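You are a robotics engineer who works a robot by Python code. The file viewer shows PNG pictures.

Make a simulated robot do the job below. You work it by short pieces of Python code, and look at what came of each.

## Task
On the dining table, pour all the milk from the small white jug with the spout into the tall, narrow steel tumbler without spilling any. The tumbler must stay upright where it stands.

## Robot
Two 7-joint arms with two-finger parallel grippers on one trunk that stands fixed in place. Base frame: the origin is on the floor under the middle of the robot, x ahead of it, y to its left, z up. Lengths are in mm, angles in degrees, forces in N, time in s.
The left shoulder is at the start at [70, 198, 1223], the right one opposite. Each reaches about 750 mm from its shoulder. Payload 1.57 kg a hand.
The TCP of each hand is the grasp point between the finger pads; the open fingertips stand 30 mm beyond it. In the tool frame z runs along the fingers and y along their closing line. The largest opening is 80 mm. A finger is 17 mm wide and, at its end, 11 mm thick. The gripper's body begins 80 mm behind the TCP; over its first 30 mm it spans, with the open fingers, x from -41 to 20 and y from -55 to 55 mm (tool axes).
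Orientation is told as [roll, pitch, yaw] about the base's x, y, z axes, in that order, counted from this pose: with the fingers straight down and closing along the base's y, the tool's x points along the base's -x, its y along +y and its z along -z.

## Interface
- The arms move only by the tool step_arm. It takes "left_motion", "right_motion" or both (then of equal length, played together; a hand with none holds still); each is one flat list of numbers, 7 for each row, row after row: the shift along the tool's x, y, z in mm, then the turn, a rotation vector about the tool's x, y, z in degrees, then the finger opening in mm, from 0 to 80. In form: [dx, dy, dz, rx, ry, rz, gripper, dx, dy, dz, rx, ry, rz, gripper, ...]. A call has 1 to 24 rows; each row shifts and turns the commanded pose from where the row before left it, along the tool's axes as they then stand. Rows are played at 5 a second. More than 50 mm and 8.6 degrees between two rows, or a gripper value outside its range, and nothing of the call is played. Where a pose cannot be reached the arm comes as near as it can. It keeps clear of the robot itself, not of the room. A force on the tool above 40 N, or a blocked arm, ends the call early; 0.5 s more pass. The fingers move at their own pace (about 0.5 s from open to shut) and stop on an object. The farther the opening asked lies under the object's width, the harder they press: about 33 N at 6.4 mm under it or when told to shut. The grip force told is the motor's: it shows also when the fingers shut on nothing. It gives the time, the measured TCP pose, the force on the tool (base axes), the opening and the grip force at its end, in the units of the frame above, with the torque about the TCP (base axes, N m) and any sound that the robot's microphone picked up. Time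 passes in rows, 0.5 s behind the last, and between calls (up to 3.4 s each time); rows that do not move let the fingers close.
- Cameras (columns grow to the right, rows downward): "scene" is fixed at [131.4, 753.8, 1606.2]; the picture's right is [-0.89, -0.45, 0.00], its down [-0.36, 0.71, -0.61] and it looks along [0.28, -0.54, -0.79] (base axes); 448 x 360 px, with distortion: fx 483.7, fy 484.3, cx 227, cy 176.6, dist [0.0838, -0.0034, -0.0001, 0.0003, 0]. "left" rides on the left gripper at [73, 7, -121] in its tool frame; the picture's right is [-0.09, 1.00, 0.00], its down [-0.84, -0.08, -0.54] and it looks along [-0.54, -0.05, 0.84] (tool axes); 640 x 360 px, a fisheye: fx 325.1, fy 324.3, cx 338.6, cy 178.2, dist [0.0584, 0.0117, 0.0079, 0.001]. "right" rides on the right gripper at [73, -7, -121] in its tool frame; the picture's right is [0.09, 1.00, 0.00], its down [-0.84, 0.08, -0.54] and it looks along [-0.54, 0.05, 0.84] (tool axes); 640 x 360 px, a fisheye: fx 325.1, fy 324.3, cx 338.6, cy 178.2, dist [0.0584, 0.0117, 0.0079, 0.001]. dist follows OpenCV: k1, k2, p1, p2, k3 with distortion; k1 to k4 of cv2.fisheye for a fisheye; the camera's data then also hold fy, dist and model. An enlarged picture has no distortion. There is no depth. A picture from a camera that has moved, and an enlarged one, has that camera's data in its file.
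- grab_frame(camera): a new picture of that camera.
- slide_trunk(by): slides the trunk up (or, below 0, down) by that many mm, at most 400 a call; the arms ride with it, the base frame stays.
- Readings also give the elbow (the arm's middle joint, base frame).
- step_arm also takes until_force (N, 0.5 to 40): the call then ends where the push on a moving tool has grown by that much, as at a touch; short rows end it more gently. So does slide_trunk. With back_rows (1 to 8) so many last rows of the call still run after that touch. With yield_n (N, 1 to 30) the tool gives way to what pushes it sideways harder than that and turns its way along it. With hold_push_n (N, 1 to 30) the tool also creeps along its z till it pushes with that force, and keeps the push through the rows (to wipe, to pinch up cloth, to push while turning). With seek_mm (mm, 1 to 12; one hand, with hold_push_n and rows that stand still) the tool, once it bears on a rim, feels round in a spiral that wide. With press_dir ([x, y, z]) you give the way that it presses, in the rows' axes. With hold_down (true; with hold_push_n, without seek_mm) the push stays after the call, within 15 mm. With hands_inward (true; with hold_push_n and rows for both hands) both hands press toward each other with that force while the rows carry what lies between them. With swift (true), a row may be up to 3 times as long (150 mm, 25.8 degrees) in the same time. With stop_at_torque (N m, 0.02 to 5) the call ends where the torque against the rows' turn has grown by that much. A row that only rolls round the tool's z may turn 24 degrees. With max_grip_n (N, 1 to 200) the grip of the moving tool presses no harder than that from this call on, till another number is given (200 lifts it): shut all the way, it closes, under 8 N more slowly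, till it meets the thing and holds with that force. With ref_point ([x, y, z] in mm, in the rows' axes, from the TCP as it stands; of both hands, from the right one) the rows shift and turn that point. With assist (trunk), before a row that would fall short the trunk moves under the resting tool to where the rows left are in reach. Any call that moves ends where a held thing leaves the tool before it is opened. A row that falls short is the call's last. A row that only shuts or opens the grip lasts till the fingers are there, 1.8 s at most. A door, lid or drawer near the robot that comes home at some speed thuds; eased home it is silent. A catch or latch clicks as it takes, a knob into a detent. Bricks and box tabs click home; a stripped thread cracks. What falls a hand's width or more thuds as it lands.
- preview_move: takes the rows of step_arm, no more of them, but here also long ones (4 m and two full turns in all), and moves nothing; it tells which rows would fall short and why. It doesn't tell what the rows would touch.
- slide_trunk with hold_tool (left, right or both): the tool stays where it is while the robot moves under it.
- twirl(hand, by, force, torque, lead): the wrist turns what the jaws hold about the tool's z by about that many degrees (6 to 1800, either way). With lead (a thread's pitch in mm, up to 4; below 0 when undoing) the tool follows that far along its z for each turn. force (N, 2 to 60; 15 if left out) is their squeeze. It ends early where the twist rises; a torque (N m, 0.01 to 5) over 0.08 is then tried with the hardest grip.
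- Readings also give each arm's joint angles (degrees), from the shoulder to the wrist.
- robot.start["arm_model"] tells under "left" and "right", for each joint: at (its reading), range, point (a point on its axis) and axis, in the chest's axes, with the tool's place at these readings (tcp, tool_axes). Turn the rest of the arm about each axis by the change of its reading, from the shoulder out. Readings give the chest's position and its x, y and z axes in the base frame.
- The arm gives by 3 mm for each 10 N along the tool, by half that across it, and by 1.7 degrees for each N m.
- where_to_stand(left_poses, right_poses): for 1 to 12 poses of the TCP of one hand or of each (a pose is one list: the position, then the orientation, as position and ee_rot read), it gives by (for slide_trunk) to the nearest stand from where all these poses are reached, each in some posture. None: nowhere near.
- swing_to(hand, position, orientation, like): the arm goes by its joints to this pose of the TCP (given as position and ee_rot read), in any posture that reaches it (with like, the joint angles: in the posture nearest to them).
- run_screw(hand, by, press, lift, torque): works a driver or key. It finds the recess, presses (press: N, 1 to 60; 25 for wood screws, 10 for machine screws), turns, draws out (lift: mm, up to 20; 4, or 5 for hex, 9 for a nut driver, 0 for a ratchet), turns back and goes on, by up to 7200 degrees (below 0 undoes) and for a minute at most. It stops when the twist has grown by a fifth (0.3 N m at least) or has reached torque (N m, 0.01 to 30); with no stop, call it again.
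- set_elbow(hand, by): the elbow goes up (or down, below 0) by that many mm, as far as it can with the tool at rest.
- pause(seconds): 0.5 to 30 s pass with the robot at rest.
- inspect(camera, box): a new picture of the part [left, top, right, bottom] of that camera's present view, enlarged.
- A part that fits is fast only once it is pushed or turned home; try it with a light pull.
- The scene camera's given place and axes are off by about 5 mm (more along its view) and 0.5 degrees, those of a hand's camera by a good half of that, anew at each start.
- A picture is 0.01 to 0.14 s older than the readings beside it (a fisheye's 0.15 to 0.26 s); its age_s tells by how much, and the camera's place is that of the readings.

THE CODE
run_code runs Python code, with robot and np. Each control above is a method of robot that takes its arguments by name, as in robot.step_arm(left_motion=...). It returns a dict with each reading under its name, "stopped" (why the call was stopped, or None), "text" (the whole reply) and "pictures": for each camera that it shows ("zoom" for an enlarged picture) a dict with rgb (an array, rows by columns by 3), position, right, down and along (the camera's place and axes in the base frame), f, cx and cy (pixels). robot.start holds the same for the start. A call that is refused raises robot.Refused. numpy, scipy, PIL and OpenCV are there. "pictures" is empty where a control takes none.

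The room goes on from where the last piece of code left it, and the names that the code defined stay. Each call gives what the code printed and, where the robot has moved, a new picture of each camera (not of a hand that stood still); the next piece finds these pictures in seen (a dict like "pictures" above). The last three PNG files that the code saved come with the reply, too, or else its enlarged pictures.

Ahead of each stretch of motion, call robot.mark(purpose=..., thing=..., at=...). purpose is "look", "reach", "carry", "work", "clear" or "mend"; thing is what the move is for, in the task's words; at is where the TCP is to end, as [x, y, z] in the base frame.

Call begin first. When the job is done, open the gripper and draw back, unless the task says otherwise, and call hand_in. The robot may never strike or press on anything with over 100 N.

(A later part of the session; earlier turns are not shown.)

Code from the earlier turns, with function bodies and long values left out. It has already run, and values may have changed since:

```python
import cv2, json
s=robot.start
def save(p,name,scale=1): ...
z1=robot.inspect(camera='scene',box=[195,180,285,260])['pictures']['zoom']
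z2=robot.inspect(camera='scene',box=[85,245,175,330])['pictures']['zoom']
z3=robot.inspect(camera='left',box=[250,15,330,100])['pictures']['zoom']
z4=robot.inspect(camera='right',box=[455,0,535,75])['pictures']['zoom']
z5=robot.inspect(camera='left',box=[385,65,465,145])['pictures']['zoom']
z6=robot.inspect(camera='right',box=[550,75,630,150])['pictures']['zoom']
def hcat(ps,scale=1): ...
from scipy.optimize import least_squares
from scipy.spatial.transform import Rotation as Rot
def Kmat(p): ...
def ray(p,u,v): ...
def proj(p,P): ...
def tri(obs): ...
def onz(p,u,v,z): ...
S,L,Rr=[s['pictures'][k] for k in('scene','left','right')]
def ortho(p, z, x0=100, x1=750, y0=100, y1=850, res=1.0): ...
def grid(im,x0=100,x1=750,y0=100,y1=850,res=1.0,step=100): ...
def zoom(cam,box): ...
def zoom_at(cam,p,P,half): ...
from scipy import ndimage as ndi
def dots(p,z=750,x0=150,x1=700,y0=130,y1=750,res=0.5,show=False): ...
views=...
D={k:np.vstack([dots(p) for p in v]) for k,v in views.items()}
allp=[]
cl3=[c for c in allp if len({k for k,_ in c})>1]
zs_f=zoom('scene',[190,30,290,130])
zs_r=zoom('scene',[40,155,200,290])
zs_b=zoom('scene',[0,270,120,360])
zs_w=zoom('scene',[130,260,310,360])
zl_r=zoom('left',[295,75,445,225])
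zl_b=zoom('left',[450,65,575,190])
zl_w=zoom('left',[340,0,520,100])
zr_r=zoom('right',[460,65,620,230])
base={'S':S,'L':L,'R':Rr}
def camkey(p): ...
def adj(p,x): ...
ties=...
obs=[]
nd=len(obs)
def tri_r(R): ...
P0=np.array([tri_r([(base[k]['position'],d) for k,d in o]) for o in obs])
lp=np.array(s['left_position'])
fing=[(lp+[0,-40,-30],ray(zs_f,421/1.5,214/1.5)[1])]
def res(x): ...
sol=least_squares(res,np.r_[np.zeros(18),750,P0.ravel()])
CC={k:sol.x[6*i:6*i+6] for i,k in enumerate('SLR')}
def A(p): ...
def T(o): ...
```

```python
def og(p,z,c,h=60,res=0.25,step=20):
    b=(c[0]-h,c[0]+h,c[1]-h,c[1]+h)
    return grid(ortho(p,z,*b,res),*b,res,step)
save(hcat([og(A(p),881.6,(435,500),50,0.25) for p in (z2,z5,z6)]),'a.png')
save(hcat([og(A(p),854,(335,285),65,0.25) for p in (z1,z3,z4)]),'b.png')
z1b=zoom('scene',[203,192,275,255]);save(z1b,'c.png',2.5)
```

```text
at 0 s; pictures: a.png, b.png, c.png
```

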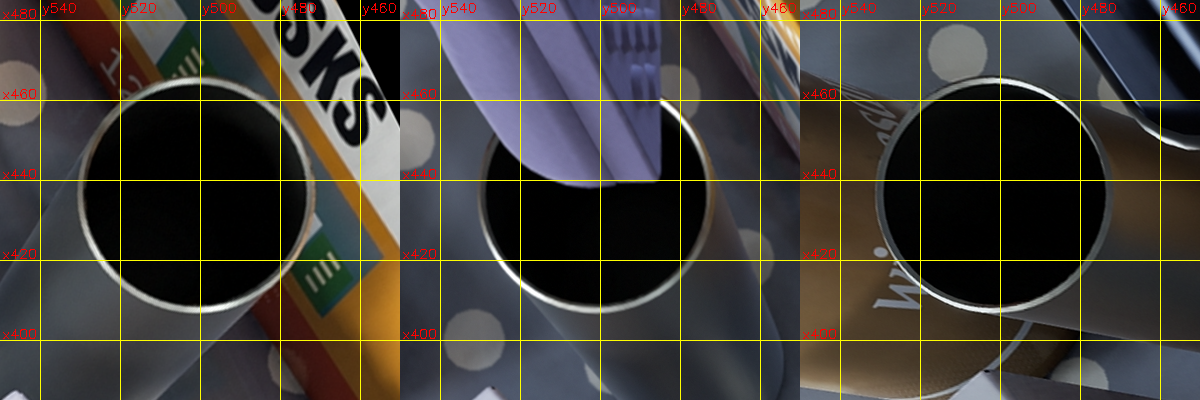

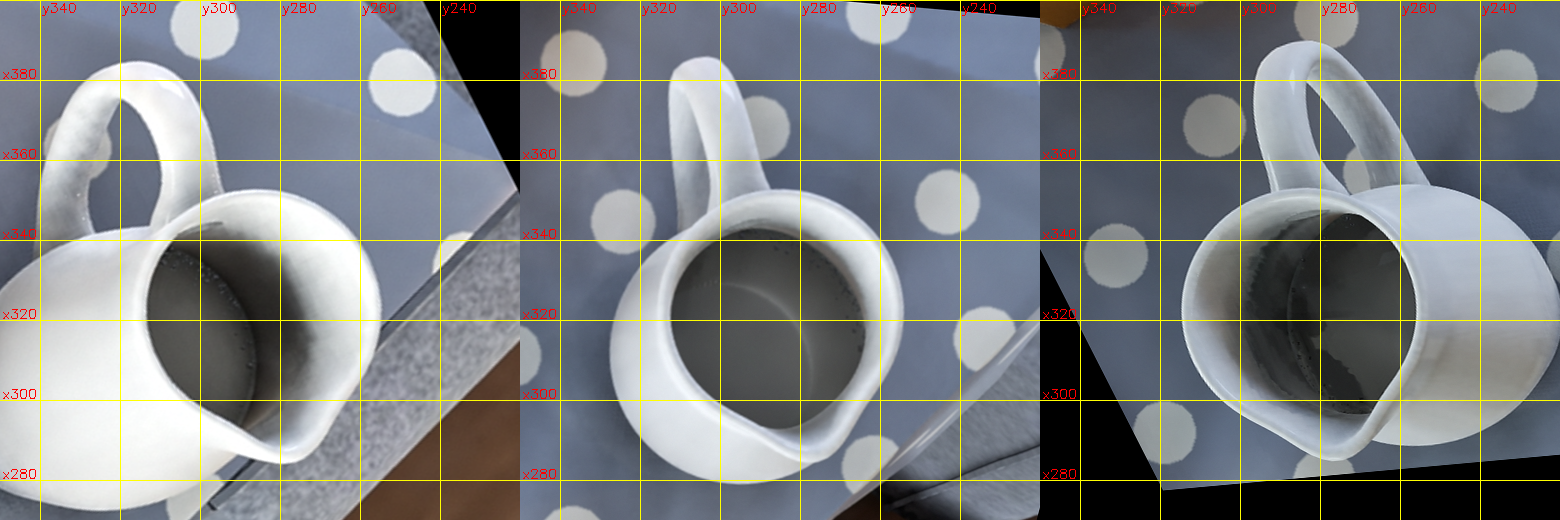

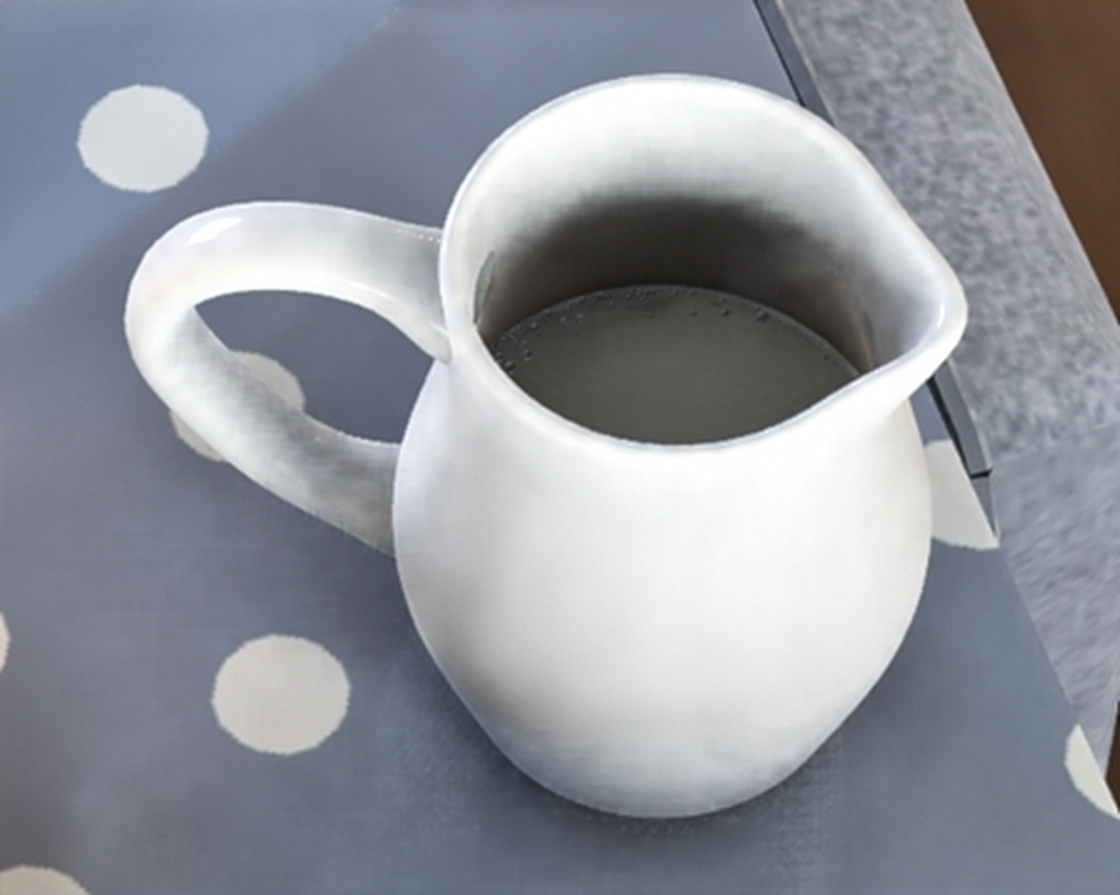

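```python
JC=np.array([322.2,285.0]);ZT=754.4
def plane_img(p,O,U,V,u0,u1,v0,v1,res=0.25,step=10):
    us=np.arange(u0,u1,res);vs=np.arange(v1,v0,-res)
    VV,UU=np.meshgrid(vs,us,indexing='ij')
    P=np.array(O)+UU.reshape(-1,1)*U+VV.reshape(-1,1)*V
    uv=proj(p,P).astype(np.float32)
    im=np.ascontiguousarray(cv2.remap(p['rgb'],uv[:,0].reshape(UU.shape),uv[:,1].reshape(UU.shape),cv2.INTER_CUBIC))
    o=im.copy()
    for u in range(int(np.ceil(u0/step)*step),int(u1),step):
        c=int((u-u0)/res);cv2.line(o,(c,0),(c,im.shape[0]),(255,255,0),1)
    for v in range(int(np.ceil(v0/step)*step),int(v1),step):
        r=int((v1-v)/res);cv2.line(o,(0,r),(im.shape[1],r),(255,255,0),1)
    im=cv2.addWeighted(im,.6,o,.4,0)
    for u in range(int(np.ceil(u0/step)*step),int(u1),step): cv2.putText(im,str(u),(int((u-u0)/res)+1,10),0,.35,(255,0,0),1)
    for v in range(int(np.ceil(v0/step)*step),int(v1),step): cv2.putText(im,str(v),(1,int((v1-v)/res)-1),0,.35,(255,0,0),1)
    return im
hd=np.radians(13.5);U=np.array([np.cos(hd),np.sin(hd),0]);Z=np.array([0,0,1.])
save(hcat([plane_img(A(p),[*JC,0],U,Z,0,90,755,865,0.2) for p in (z1b,z4)]),'a.png')
save(hcat([og(A(p),838,(365,295),40,0.2,10) for p in (z1b,z3,z4)]),'b.png')
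# milk edge
for z in (795,800,805,810,815):
    print(z,[round(float(np.linalg.norm(onz(A(p),u,v,z)[:2]-JC)),1) for p,u,v in [(z1b,650/2.5,285/2.5),(z1b,520/2.5,322/2.5),(z1b,830/2.5,345/2.5),(z4,1058-640,170),(z4,1030-640,255)]])
# silhouette -> max radius at each height
sil=[(z1b,u/2.5,v/2.5) for u,v in [(432,368),(410,420),(397,465),(392,510),(397,570),(415,630),(450,690),(490,745),(530,780),(590,808),(665,819),(740,805),(790,778),(840,722),(890,660),(918,595),(931,530),(928,465),(912,405)]]
sil+=[(z4,u-640,v) for u,v in [(742,225),(760,160),(820,90),(880,45),(950,30),(1000,38),(755,295),(800,350),(860,370),(910,366)]]
sil+=[(z3,u,v) for u,v in [(290,124),(345,112),(410,130),(460,175),(493,260),(483,335),(455,380)]]
for z in range(755,850,5):
    r=np.array([np.linalg.norm(onz(A(p),u,v,z)[:2]-JC) for p,u,v in sil]);print(z,r[:10].min().round(1),r[10:19].min().round(1),r[19:25].min().round(1),r[25:29].min().round(1),r[29:].min().round(1))
```

```text
795 [35.5, 34.9, 35.1, 34.2, 34.0]
800 [32.2, 32.3, 32.6, 31.7, 31.4]
805 [28.8, 29.7, 30.1, 29.2, 28.8]
810 [25.5, 27.4, 27.9, 26.8, 26.2]
815 [22.2, 25.2, 25.8, 24.4, 23.6]
755 27.1 27.2 26.8 30.2 31.5
760 29.6 29.6 28.7 31.1 32.3
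765 31.4 30.9 30.1 32.1 33.0
770 32.7 32.3 31.4 33.2 33.8
775 34.2 33.9 32.7 34.4 34.6
780 35.7 35.6 34.1 35.7 35.3
785 36.6 36.6 35.6 37.0 36.1
790 37.0 37.1 36.9 37.4 36.8
795 36.7 37.2 36.7 37.0 37.1
800 35.9 36.6 36.1 36.0 37.0
805 34.9 35.5 35.6 35.0 36.6
810 33.6 34.4 35.2 34.1 36.2
815 32.7 33.5 35.1 33.3 35.9
820 32.0 33.0 35.1 32.8 35.6
825 31.7 32.7 35.2 32.4 35.3
830 31.7 32.8 35.6 32.2 35.1
835 32.0 33.3 36.0 32.2 34.9
840 32.6 34.0 36.7 32.4 34.7
845 33.6 35.0 37.4 32.8 34.6
at 0 s; pictures: a.png, b.png
```

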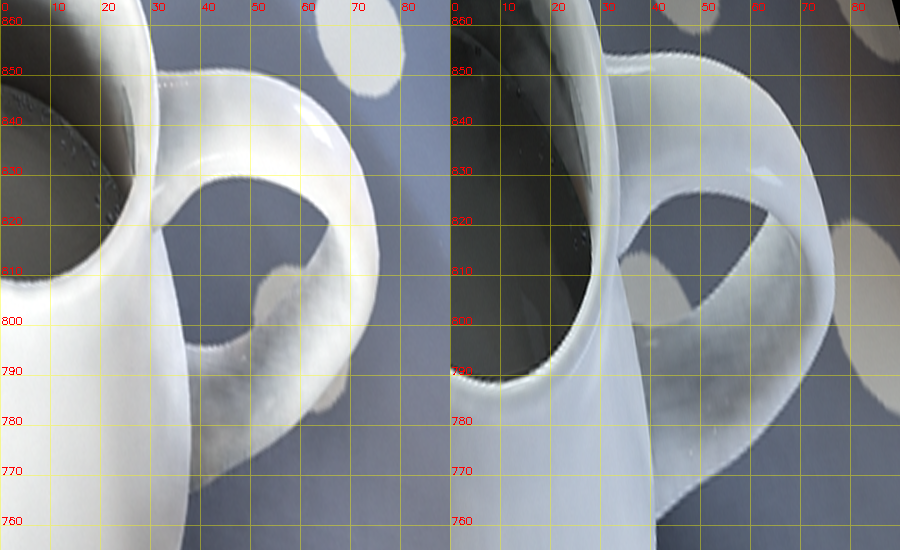

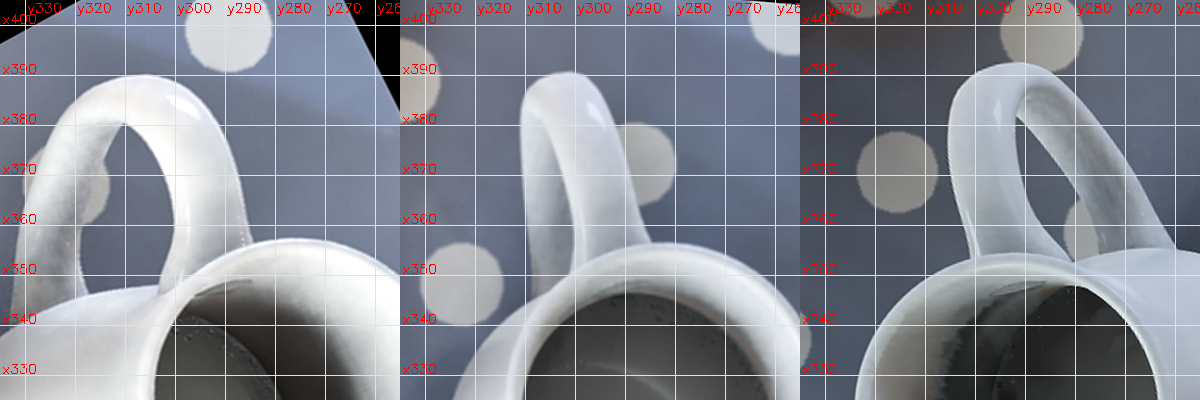

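```python
g1=zoom('scene',[185,0,295,88]);g2=zoom('left',[0,195,110,360]);g3=zoom('scene',[0,175,120,300]);g4=zoom('left',[395,130,560,290])
save(hcat([g1,g3]),'a.png',1.5);save(hcat([g2,g4]),'b.png')
g5=zoom('right',[520,150,640,290]);save(g5,'c.png')
```

```text
at 0 s; pictures: a.png, b.png, c.png
```

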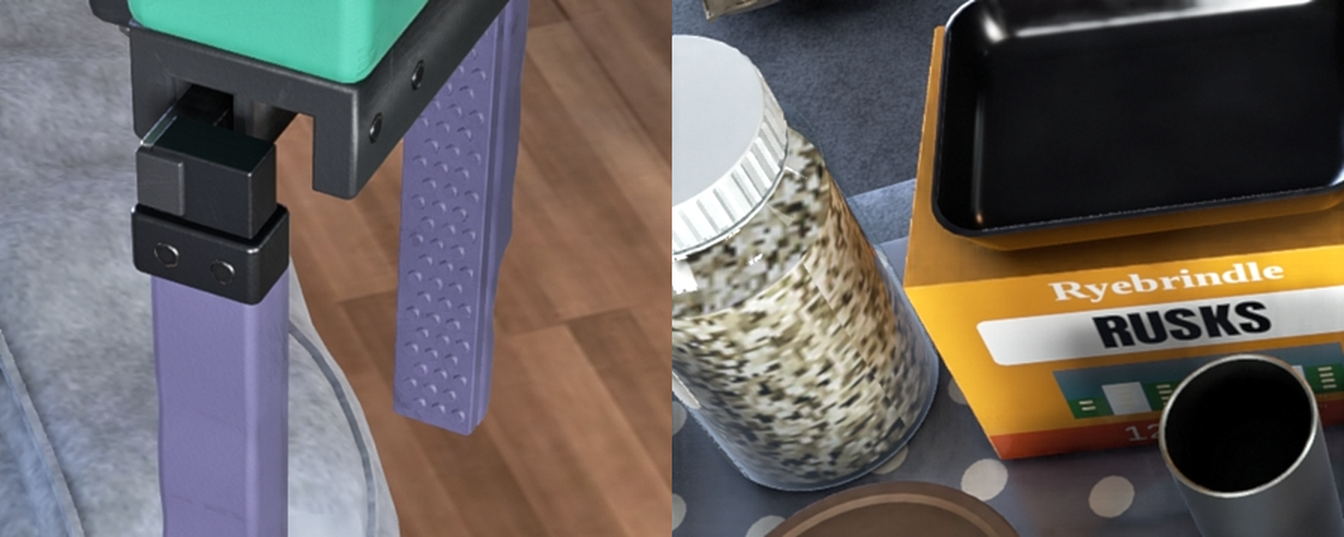

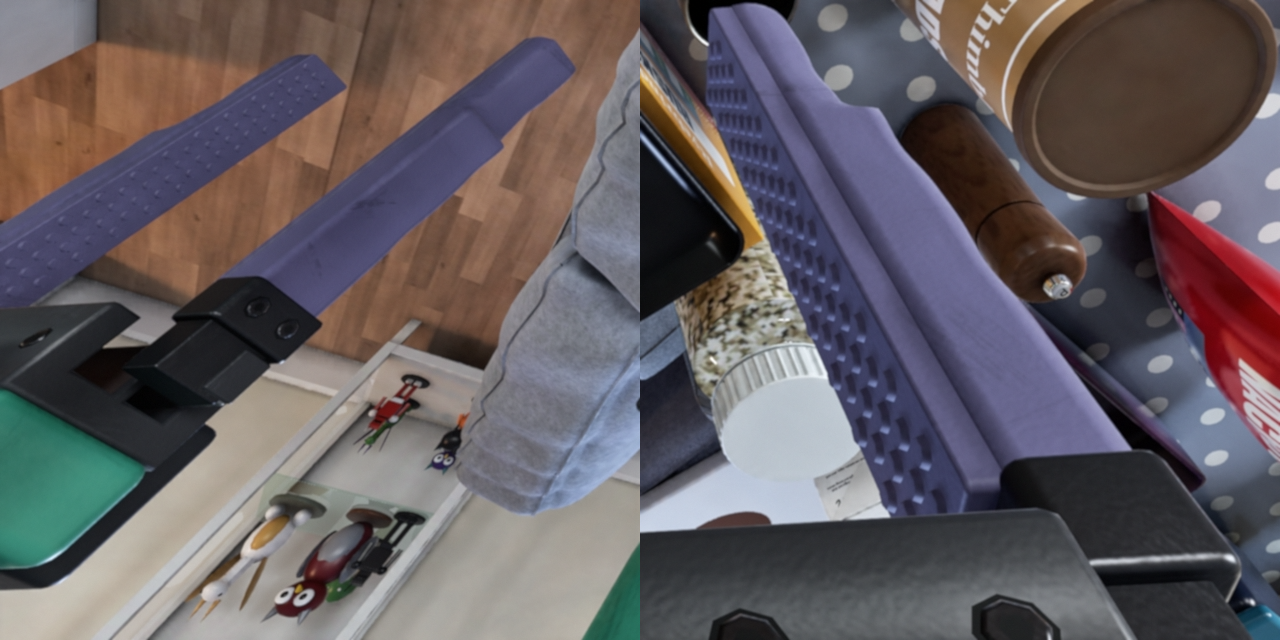

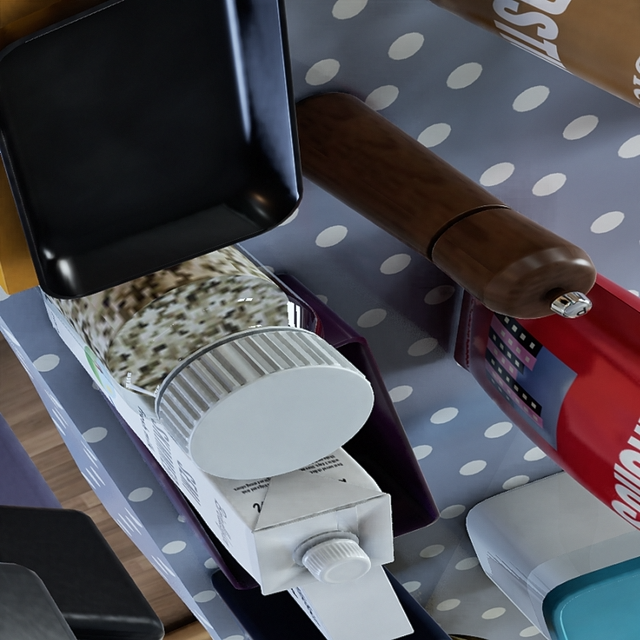

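```python
print('mill',T([(g4,1058-640,288),(g5,572,305)]))
print('jar lid',T([(g4,790-640,428),(g5,281,423)]))
print('jar base edge',onz(A(g3),(790-672)/1.5,490/1.5,ZT),onz(A(g3),(890-672)/1.5,455/1.5,ZT))
save(hcat([og(A(p),930,(530,420),130,0.5,20) for p in (zs_r,zl_r,zr_r)]),'a.png')
save(hcat([og(A(p),987,(449,650),70,0.35,20) for p in (zs_b,zl_b)]),'b.png')
R0=np.diag([-1.,1,-1])
def Rof(rpy): return Rot.from_euler('xyz',rpy,degrees=True).as_matrix()@R0
def rpyof(R): return Rot.from_matrix(R@R0).as_euler('xyz',degrees=True)
AM=s['arm_model']['left'];CH=np.array(s['chest position']);CA=np.array(s['chest axes']).T
qa=np.array(AM['at']);rng=np.array(AM['range']);pts=np.array(AM['point']);axs=np.array(AM['axis']);axs/=np.linalg.norm(axs,axis=1)[:,None]
def fk(q,dz=0):
    R=np.eye(3);t=np.zeros(3);J=[]
    for i in range(7):
        J.append(R@pts[i]+t)
        Ri=Rot.from_rotvec(axs[i]*np.radians(q[i]-qa[i])).as_matrix()
        t=t+R@(pts[i]-Ri@pts[i]);R=R@Ri
    c=CH+[0,0,dz]
    return CA@(R@AM['tcp']+t)+c,CA@R@np.array(AM['tool_axes']).T,np.array(J)@CA.T+c
def ik(P,R,q0,dz=0,w=0.02):
    def f(q):
        p,r,_=fk(q,dz)
        return np.r_[p-P,3*np.degrees(Rot.from_matrix(r@R.T).as_rotvec()),w*(q-q0)]
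    so=least_squares(f,np.clip(q0,rng[:,0]+.01,rng[:,1]-.01),bounds=(rng[:,0],rng[:,1]))
    return so.x,np.linalg.norm(so.fun[:6])
print(fk(qa))
HD=13.7
def Rz(a): return Rot.from_euler('z',a,degrees=True).as_matrix()
def Ry(a): return Rot.from_euler('y',a,degrees=True).as_matrix()
# jug frame: x toward the handle, z up, origin at the base centre
LIP=np.array([-38,0,854-ZT])
def grasp(lean,r=57,z=812): return np.array([r,0,z-ZT]),Ry(lean)@R0
TC=np.array([436.2,501.3,881.6])
for lean in (15,):
    gp,gR=grasp(lean)
    Pj=np.array([*JC,ZT]);Rj=Rz(HD)
    q,e=ik(Pj+Rj@gp,Rj@gR,qa);print('grasp',Pj+Rj@gp,rpyof(Rj@gR),q,round(e,2),fk(q)[2][3])
    for th,h in [(35,100),(45,50),(60,20),(75,15),(90,12),(105,12),(120,15)]:
        Rj=Rz(33)@Ry(-th);Pj=TC+Rz(33)@[10,0,h]-Rj@LIP
        q,e=ik(Pj+Rj@gp,Rj@gR,q);print(th,Pj+Rj@gp,rpyof(Rj@gR),q,round(e,2),fk(q)[2][3],fk(q)[2][5])
```

```text
mill (array([603.62, 676.28, 927.81]), array([0.23, 0.23]))
jar lid (array([659.43, 522.24, 968.27]), array([0.36, 0.36]))
jar base edge [646.9  570.48 754.4 ] [618.87 537.87 754.4 ]
(array([ 300.17,  368.95, 1256.49]), array([[-1., -0.,  0.],
       [-0.,  1.,  0.],
       [-0.,  0., -1.]]), array([[  70.3 ,  134.9 , 1223.58],
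       [  70.3 ,  199.7 , 1223.59],
       [  56.05,  268.44, 1249.72],
       [  44.31,  426.75, 1328.22],
       [ 119.72,  407.53, 1383.4 ],
       [ 299.99,  368.84, 1466.49],
       [ 300.08,  368.87, 1411.49]]))
grasp [377.58 298.5  812.  ] [-0.  15.  13.7] [ 22.82  53.97 -43.18  98.72  65.46 -92.42  44.88] 0.02 [ 151.96  390.52 1081.85]
35 [ 530.06  562.25 1001.69] [  0. -20.  33.] [ 55.22  59.   -38.86  61.19  56.44 -80.54  25.52] 0.02 [ 200.62  404.83 1159.46] [ 469.82  523.18 1199.04]
45 [525.83 559.51 969.08] [  0. -30.  33.] [ 36.51  68.88 -37.07  78.03  55.   -63.48  38.75] 0.02 [ 151.    426.68 1151.88] [ 437.82  502.4  1150.99]
60 [514.93 552.43 962.87] [  0. -45.  33.] [ 18.44  83.09 -41.24  93.25  35.85 -40.78  69.8 ] 0.03 [ 105.41  445.47 1184.41] [ 390.45  471.64 1111.45]
75 [499.23 542.23 977.49] [  0. -60.  33.] [ 14.32  92.93 -53.31  97.88  -5.56 -33.98 116.26] 0.04 [  88.77  450.31 1218.47] [ 346.77  443.24 1082.62]
90 [479.81 529.62 988.6 ] [ -0. -75.  33.] [ 11.55  94.52 -59.35  99.01 -33.79 -46.85 143.18] 0.02 [  85.03  450.61 1222.34] [ 309.71  419.18 1043.08]
solution.py:74: UserWarning: Gimbal lock detected. Setting third angle to zero since it is not possible to uniquely determine all angles.
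105 [457.99 515.45 996.23] [ 33. -90.   0.] [  8.4   90.3  -62.56  96.99 -48.51 -64.93 152.75] 0.01 [  86.4   449.62 1202.35] [281.85 401.1  996.36]
120 [435.25 500.69 999.87] [ 180.  -75. -147.] [  6.6   82.16 -64.34  89.72 -59.73 -81.23 156.81] 0.0 [  89.03  443.75 1166.46] [265.09 390.22 945.65]
at 0 s; pictures: a.png, b.png
```

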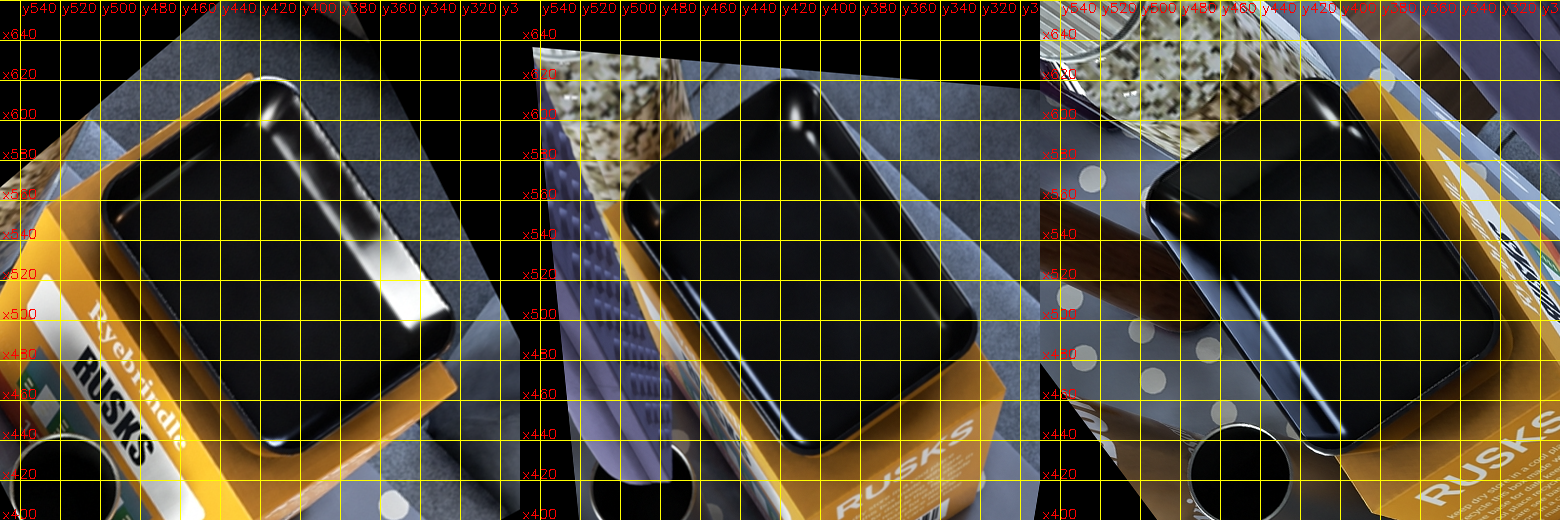

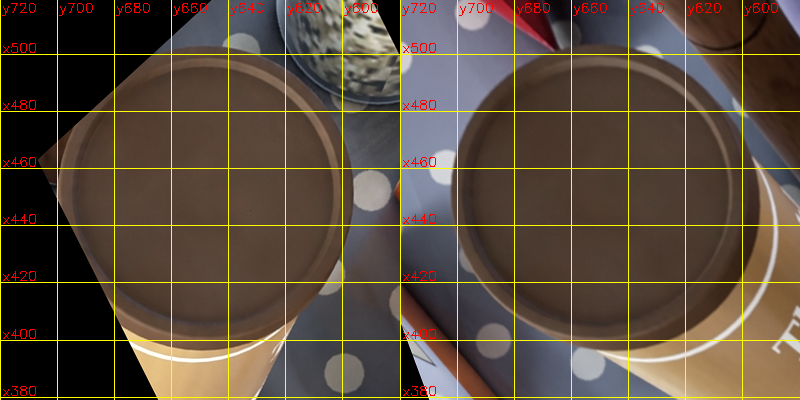

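```python
import warnings;warnings.filterwarnings('ignore')
from scipy.interpolate import PchipInterpolator as Pch, CubicSpline
prof=Pch([0,5,15,25,36,45,55,65,75,84,92,99],[26,29.3,32.3,35.3,37,36.1,33.7,31.3,29.2,28.2,28.8,30.5])
def rout(z,ph): # ph=0 at spout
    return prof(z)+8*np.clip((z-72)/27,0,1)**2*np.exp(-(ph/0.38)**2)
g=np.mgrid[-40:40:1.,-40:40:1.,3.5:99:1.].reshape(3,-1).T+[.5,.5,0]
ph=np.arctan2(g[:,1],-g[:,0]);ins=g[np.hypot(g[:,0],g[:,1])<rout(g[:,2],ph)-2.8]
V0=(ins[:,2]<796.5-ZT).sum()/1000;print('ml',V0,len(ins)/1000)
zz=np.arange(40,99.1,1);weir=np.stack([-(rout(zz,0)-2.8),0*zz,zz],1)
for th in range(55,116,5):
    up=Ry(-th)[2];print(th,(ins@up<(weir@up).max()).sum()/1000,(ins@up<(weir@up)[-1]).sum()/1000)
# point models
zz,pp=np.meshgrid(np.arange(0,99.1,3),np.linspace(-np.pi,np.pi,49));rr=rout(zz,pp)
JUG=np.stack([-rr*np.cos(pp),rr*np.sin(pp),zz],-1).reshape(-1,3)
hp=np.array([[30,88],[45,91],[58,87],[68,79],[74,64],[72,50],[63,37],[50,27],[38,23]])
JUG=np.vstack([JUG]+[np.stack([hp[:,0],0*hp[:,0]+y,hp[:,1]],1) for y in(-6,6)])
def boxpts(lo,hi,st=8):
    a=[np.linspace(l,h,max(2,int((h-l)/st)+1)) for l,h in zip(lo,hi)]
    return np.stack(np.meshgrid(*a),-1).reshape(-1,3)
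HAND={'fing':boxpts([-10,-34,-80],[10,34,30]),'body':boxpts([-41,-55,-240],[28,55,-80]),'cam':boxpts([28,-20,-165],[105,34,-95])}
def sd_box(P,a,b,w,top):
    a=np.array(a,float);b=np.array(b,float);Ln=np.linalg.norm(b-a);u=(b-a)/Ln;n=np.array([-u[1],u[0]])*np.sign(w);w=abs(w)
    q=np.stack([abs((P[:,:2]-a)@u-Ln/2)-Ln/2,abs((P[:,:2]-a)@n-w/2)-w/2,P[:,2]-top],1)
    return np.linalg.norm(np.maximum(q,0),axis=1)+np.minimum(q.max(1),0)
def sd_cyl(P,c,r,top):
    q=np.stack([np.linalg.norm(P[:,:2]-c,axis=1)-r,P[:,2]-top],1)
    return np.linalg.norm(np.maximum(q,0),axis=1)+np.minimum(q.max(1),0)
OB={'rusks':lambda P:sd_box(P,(411,410),(574,517),-128,902),'tray':lambda P:sd_box(P,(428,410),(560,503),-112,930),
'white':lambda P:sd_box(P,(221,381),(398,537),150,851),'small':lambda P:sd_box(P,(233,458),(322,522),62,873),
'can':lambda P:sd_cyl(P,(450,649),54,987),'tumb':lambda P:sd_cyl(P,TC[:2],29.6,882),'mill':lambda P:sd_cyl(P,(603,676),28,930),'jar':lambda P:sd_cyl(P,(659,522),50,970)}
def clear(P,R,gp=None,gR=None,top=3):
    parts={k:v@R.T+P for k,v in HAND.items()}
    if gp is not None:
        Rj=R@gR.T;parts['jug']=(JUG-gp)@Rj.T+P
    return sorted([(round(float(f(v).min()),1),k,o) for k,v in parts.items() for o,f in OB.items()])[:top]
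gp,gR=grasp(10,55.5,811)
PJ0=np.array([*JC,ZT]);RJ0=Rz(HD);PG=PJ0+RJ0@gp;RG=RJ0@gR
print(PG,clear(PG,RG))
for th,h in [(35,100),(45,50),(60,20),(70,12),(80,10),(90,10),(105,10),(120,10)]:
    Rj=Rz(33)@Ry(-th);Pj=TC+Rz(33)@[9,0,h]-Rj@LIP
    print(th,clear(Pj+Rj@gp,Rj@gR,gp,gR,4))
def rows(P0,R0_,poses,grips):
    out=[]
    if np.isscalar(grips): grips=[grips]*len(poses)
    for (P,R),gg in zip(poses,grips):
        out+=list(R0_.T@(P-P0))+list(np.degrees(Rot.from_matrix(R0_.T@R).as_rotvec()))+[gg]
        P0,R0_=P,R
    return [float(x) for x in out]
def ease(t): return t*t*(3-2*t)
def slerp(Ra,Rb,t): return Ra@Rot.from_rotvec(t*Rot.from_matrix(Ra.T@Rb).as_rotvec()).as_matrix()
def bez(cp,t):
    cp=[np.array(c,float) for c in cp]
    while len(cp)>1: cp=[a*(1-t)+b*t for a,b in zip(cp,cp[1:])]
    return cp[0]
cmd=(np.array(s['left_position']),Rof(s['left_ee_rot']))
PRE=PG-RG[:,2]*80
N=14;ts=[ease((i+1)/N) for i in range(N)]
app=[(bez([cmd[0],PRE-RG[:,2]*180,PRE],t),slerp(cmd[1],RG,t)) for t in ts];appg=[80-44*t for t in ts]
print(min(clear(*p)[0] for p in app),PRE)
print(robot.preview_move(left_motion=rows(*cmd,app+[(PG,RG)],appg+[36]))['text'])
```

```text
ml 120.228 267.034
55 134.162 131.836
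60 109.032 103.664
65 85.134 76.05
70 64.092 51.054
75 45.956 29.658
80 30.66 12.684
85 17.936 2.024
90 9.488 0.0
95 3.87 0.0
100 2.346 0.0
105 4.146 0.0
110 9.308 0.0
115 16.196 0.0
[376.12 298.14 811.  ] [(17.6, 'body', 'rusks'), (28.3, 'body', 'tray'), (56.8, 'fing', 'rusks')]
35 [(26.5, 'jug', 'can'), (29.5, 'fing', 'can'), (33.3, 'jug', 'tray'), (39.1, 'jug', 'rusks')]
45 [(22.9, 'jug', 'tumb'), (26.0, 'jug', 'can'), (26.3, 'jug', 'rusks'), (28.4, 'fing', 'can')]
60 [(14.6, 'jug', 'tumb'), (25.1, 'jug', 'rusks'), (25.8, 'jug', 'can'), (28.4, 'fing', 'can')]
70 [(10.9, 'jug', 'tumb'), (25.4, 'jug', 'rusks'), (25.9, 'jug', 'can'), (28.4, 'fing', 'can')]
80 [(9.0, 'jug', 'tumb'), (26.3, 'jug', 'can'), (27.2, 'jug', 'rusks'), (28.4, 'fing', 'can')]
90 [(9.1, 'jug', 'tumb'), (27.1, 'jug', 'can'), (28.9, 'fing', 'can'), (30.2, 'jug', 'tray')]
105 [(9.3, 'jug', 'tumb'), (23.1, 'cam', 'white'), (29.6, 'cam', 'tumb'), (29.7, 'jug', 'can')]
120 [(0.5, 'cam', 'white'), (9.5, 'jug', 'tumb'), (22.2, 'body', 'tray'), (24.3, 'cam', 'tumb')]
(39.1, 'body', 'tray') [389.62 301.43 889.78]
every row is in reach
at 0 s; pictures: scene
```

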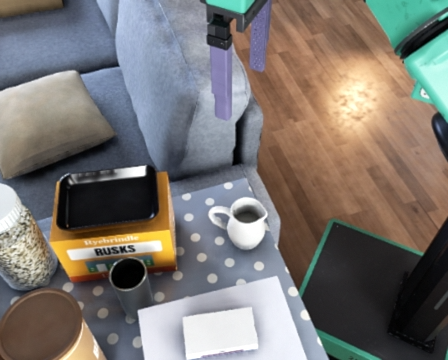

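```python
gp,gR=grasp(12,56,811);PG=PJ0+RJ0@gp;RG=RJ0@gR;print(PG,clear(PG,RG))
PRE=PG-RG[:,2]*80
app=[(bez([cmd[0],PRE-RG[:,2]*180,PRE],t),slerp(cmd[1],RG,t)) for t in ts]
def go(poses,grips,**kw):
    global cmd,last
    last=robot.step_arm(left_motion=rows(*cmd,poses,grips),**kw)
    cmd=poses[-1]
    print({k:last[k] for k in last if k.startswith('left') or k in('time','stopped','chest position')})
    print('err',np.array(last['left_position'])-cmd[0],np.degrees(Rot.from_matrix(Rof(last['left_ee_rot'])@cmd[1].T).as_rotvec()))
    return last
robot.mark(purpose='reach',thing='small white jug',at=PG.round(1).tolist())
r=go(app,appg);print(r['text'])
```

```text
[376.61 298.26 811.  ] [(13.7, 'body', 'rusks'), (23.3, 'body', 'tray'), (53.8, 'fing', 'rusks')]
{'stopped': None, 'time': 4.0, 'left_position': [390.7, 298.8, 889.6], 'left_ee_rot': [-0.4, 12.0, 13.7], 'left_wrist_force': [-0.6, -0.6, -0.9], 'left_ft_torque': [0.03, -0.02, 0.01], 'left_finger_gap': 35.3, 'left_gripper_force': 0.1, 'left_joint angles': [-54.8, 131.0, 21.2, 109.5, 114.8, -53.2, 47.2], 'left_elbow': [225.6, 380.3, 1299.8], "left joints allow a turn about the tool's z of": [220.0, -130.0], 'chest position': [3.5, 1.2, 1222.2]}
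err [-2.07 -3.4   0.35] [-0.38 -0.09  0.08]
time: 4.0
left_position: [390.7, 298.8, 889.6]
left_ee_rot: [-0.4, 12.0, 13.7]
left_wrist_force: [-0.6, -0.6, -0.9]
left_ft_torque: [0.03, -0.02, 0.01]
left_finger_gap: 35.3
left_gripper_force: 0.1
left_joint angles: [-54.8, 131.0, 21.2, 109.5, 114.8, -53.2, 47.2]
left_elbow: [225.6, 380.3, 1299.8]
right_position: [386.7, 52.1, 1190.0]
right_ee_rot: [-0.1, 0.1, 0.0]
right_wrist_force: [0.2, -1.0, -0.5]
right_ft_torque: [0.03, -0.03, -0.02]
right_finger_gap: 79.8
right_gripper_force: 0.0
right_joint angles: [111.8, 9.2, -83.8, 71.7, -72.1, 105.5, -113.9]
right_elbow: [298.0, -212.3, 1317.5]
left joints allow a turn about the tool's z of: [220.0, -130.0]
trunk travel left (down, up): [-797.0, 143.0]
chest position: [3.5, 1.2, 1222.2]
chest axes: [[1.0, 0.0, -0.0027], [0.0, 1.0, -0.0012], [0.0027, 0.0012, 1.0]]
at 4 s; pictures: scene, left
```

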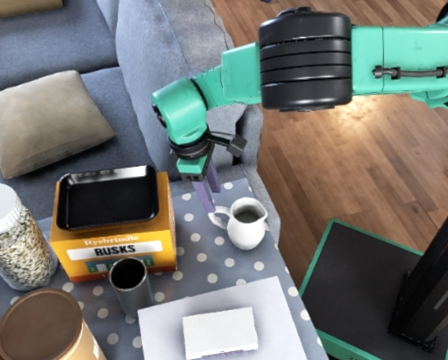

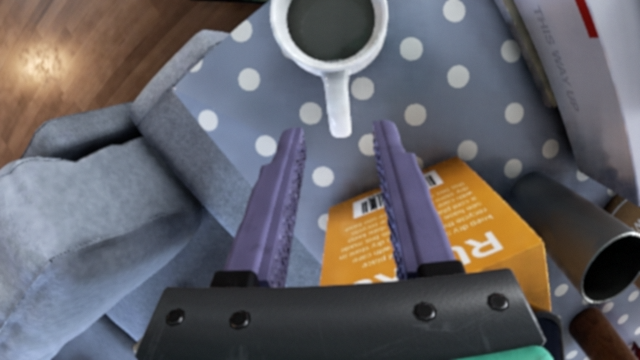

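```python
def meas(r=None):
    r=r or last
    return np.array(r['left_position']),Rof(r['left_ee_rot'])
Rs0=Rof(s['left_ee_rot'])
cl_t=Rs0.T@CC['L'][:3];cl_r=Rs0.T@CC['L'][3:]
def AL(p,R=None):
    R=meas()[1] if R is None else R
    return adj(p,np.r_[R@cl_t,R@cl_r])
def draw(p,sets,scale=1):
    im=cv2.resize(p['rgb'],None,fx=scale,fy=scale,interpolation=cv2.INTER_CUBIC)
    for P,col in sets:
        for u,v in proj(p,P):
            if abs(u)<5000 and abs(v)<5000: cv2.circle(im,(int(round((u+.5)*scale-.5)),int(round((v+.5)*scale-.5))),1,col,-1)
    return im
def edges(lo,hi,n=25):
    o=[]
    for ax in range(3):
        for a in(0,1):
            for b in(0,1):
                p=np.zeros((n,3));i,j=[k for k in range(3) if k!=ax]
                p[:,ax]=np.linspace(lo[ax],hi[ax],n);p[:,i]=(lo,hi)[a][i];p[:,j]=(lo,hi)[b][j];o.append(p)
    return np.vstack(o)
Pm,Rm=meas()
h1=zoom('scene',[140,70,280,225]);h2=zoom('left',[250,0,430,170]);h3=zoom('scene',[195,115,260,170])
hw=[(edges([-41,-55,-240],[28,55,-80])@Rm.T+Pm,(255,0,0)),(edges([28,-20,-165],[105,34,-95])@Rm.T+Pm,(255,255,0)),(edges([-8.5,17.6,-80],[8.5,28.6,30])@Rm.T+Pm,(0,255,0))]
pp=np.linspace(-np.pi,np.pi,90);RIM=np.stack([-rout(99,pp)*np.cos(pp),rout(99,pp)*np.sin(pp),0*pp+98],1)
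cl=np.stack([np.linspace(30,74,30),np.zeros(30),Pch([30,45,58,68,74],[88,91,87,79,64])(np.linspace(30,74,30))],1)
save(hcat([draw(A(h1),hw,2),draw(A(h3),hw,2)]),'a.png')
save(draw(AL(h2),[(RIM@RJ0.T+PJ0,(255,0,0)),(cl@RJ0.T+PJ0,(255,0,0)),(edges([-8.5,-17.6,-80],[8.5,17.6,30])@Rm.T+Pm,(0,255,0))],1.6),'b.png')
print(fk(np.array(last['left_joint angles'])))
```

```text
(array([388.77, 300.22, 892.71]), array([[-0.95, -0.24, -0.2 ],
       [-0.23,  0.97, -0.05],
       [ 0.21, -0.  , -0.98]]), array([[  70.3 ,  134.9 , 1223.58],
       [  70.31,  199.7 , 1223.58],
       [ 110.49,  256.21, 1251.92],
       [ 225.4 ,  381.62, 1301.22],
       [ 295.6 ,  355.87, 1241.98],
       [ 430.65,  311.33, 1098.19],
       [ 419.72,  308.42, 1044.37]]))
at 4 s; pictures: a.png, b.png
```

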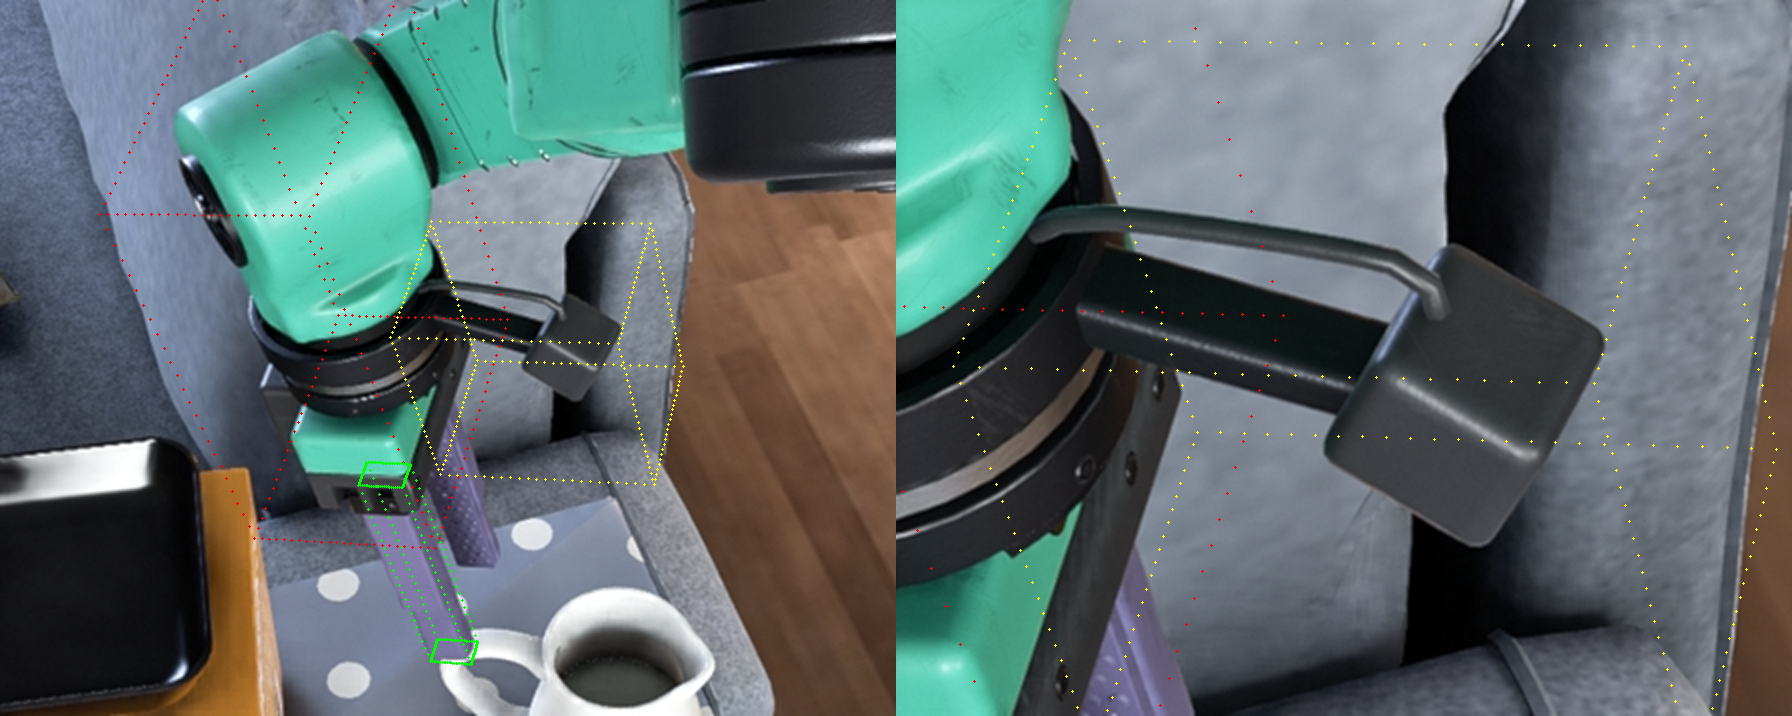

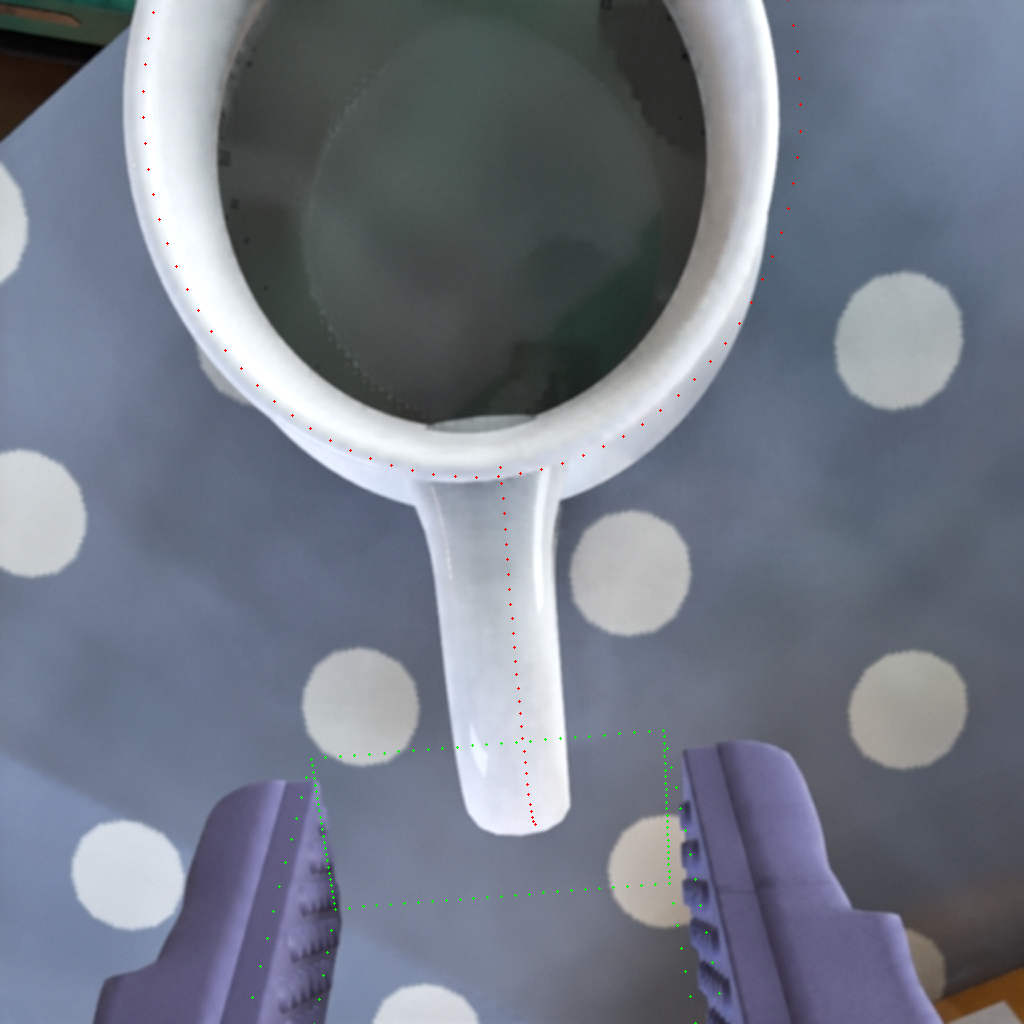

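```python
HAND['cam']=boxpts([28,-12,-152],[97,26,-112]);HAND['body']=boxpts([-41,-50,-240],[30,50,-80])
Pm,Rm=meas()
tgt=Pm+80*Rm[:,2]+RJ0@[2,0.6,0]
print(tgt,RJ0.T@(tgt-PJ0),clear(tgt,RG))
off=cmd[0]-Pm;Rc=RG@Rm.T@cmd[1]
N=7;ts=[ease((i+1)/N) for i in range(N)]
ps=[(cmd[0]+(tgt-Pm)*t,slerp(cmd[1],Rc,t)) for t in ts]
r=go(ps+[ps[-1]]*3,[36,36,36,32,28,24,24,16,0,0])
k1=zoom('scene',[150,130,285,255]);k2=zoom('left',[215,0,445,215])
save(k1,'a.png',2);save(k2,'b.png',1.5)
```

```text
[376.47 295.37 811.35] [55.19 -2.77 56.95] [(17.0, 'body', 'rusks'), (26.9, 'body', 'tray'), (55.5, 'fing', 'rusks')]
{'stopped': None, 'time': 5.9, 'left_position': [377.4, 298.1, 818.0], 'left_ee_rot': [0.4, 11.9, 13.7], 'left_wrist_force': [0.3, 0.1, -0.1], 'left_ft_torque': [-0.02, 0.0, 0.02], 'left_finger_gap': 23.8, 'left_gripper_force': 0.1, 'left_joint angles': [-65.9, 146.7, 13.1, 103.4, 125.5, -34.5, 42.7], 'left_elbow': [275.0, 328.8, 1284.0], 'left hand out of reach, approached as far as the arm can': 'row 7 (row 7: joint 1, 2 at its end (1 is at the shoulder); short by 4.0 mm and 0.0 degrees)', "left joints allow a turn about the tool's z of": [210.0, -130.0], 'chest position': [3.2, 1.6, 1222.3]}
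err [-1.14 -0.68  7.  ] [ 0.02 -0.1  -0.  ]
at 6 s; pictures: scene, left, a.png, b.png
```

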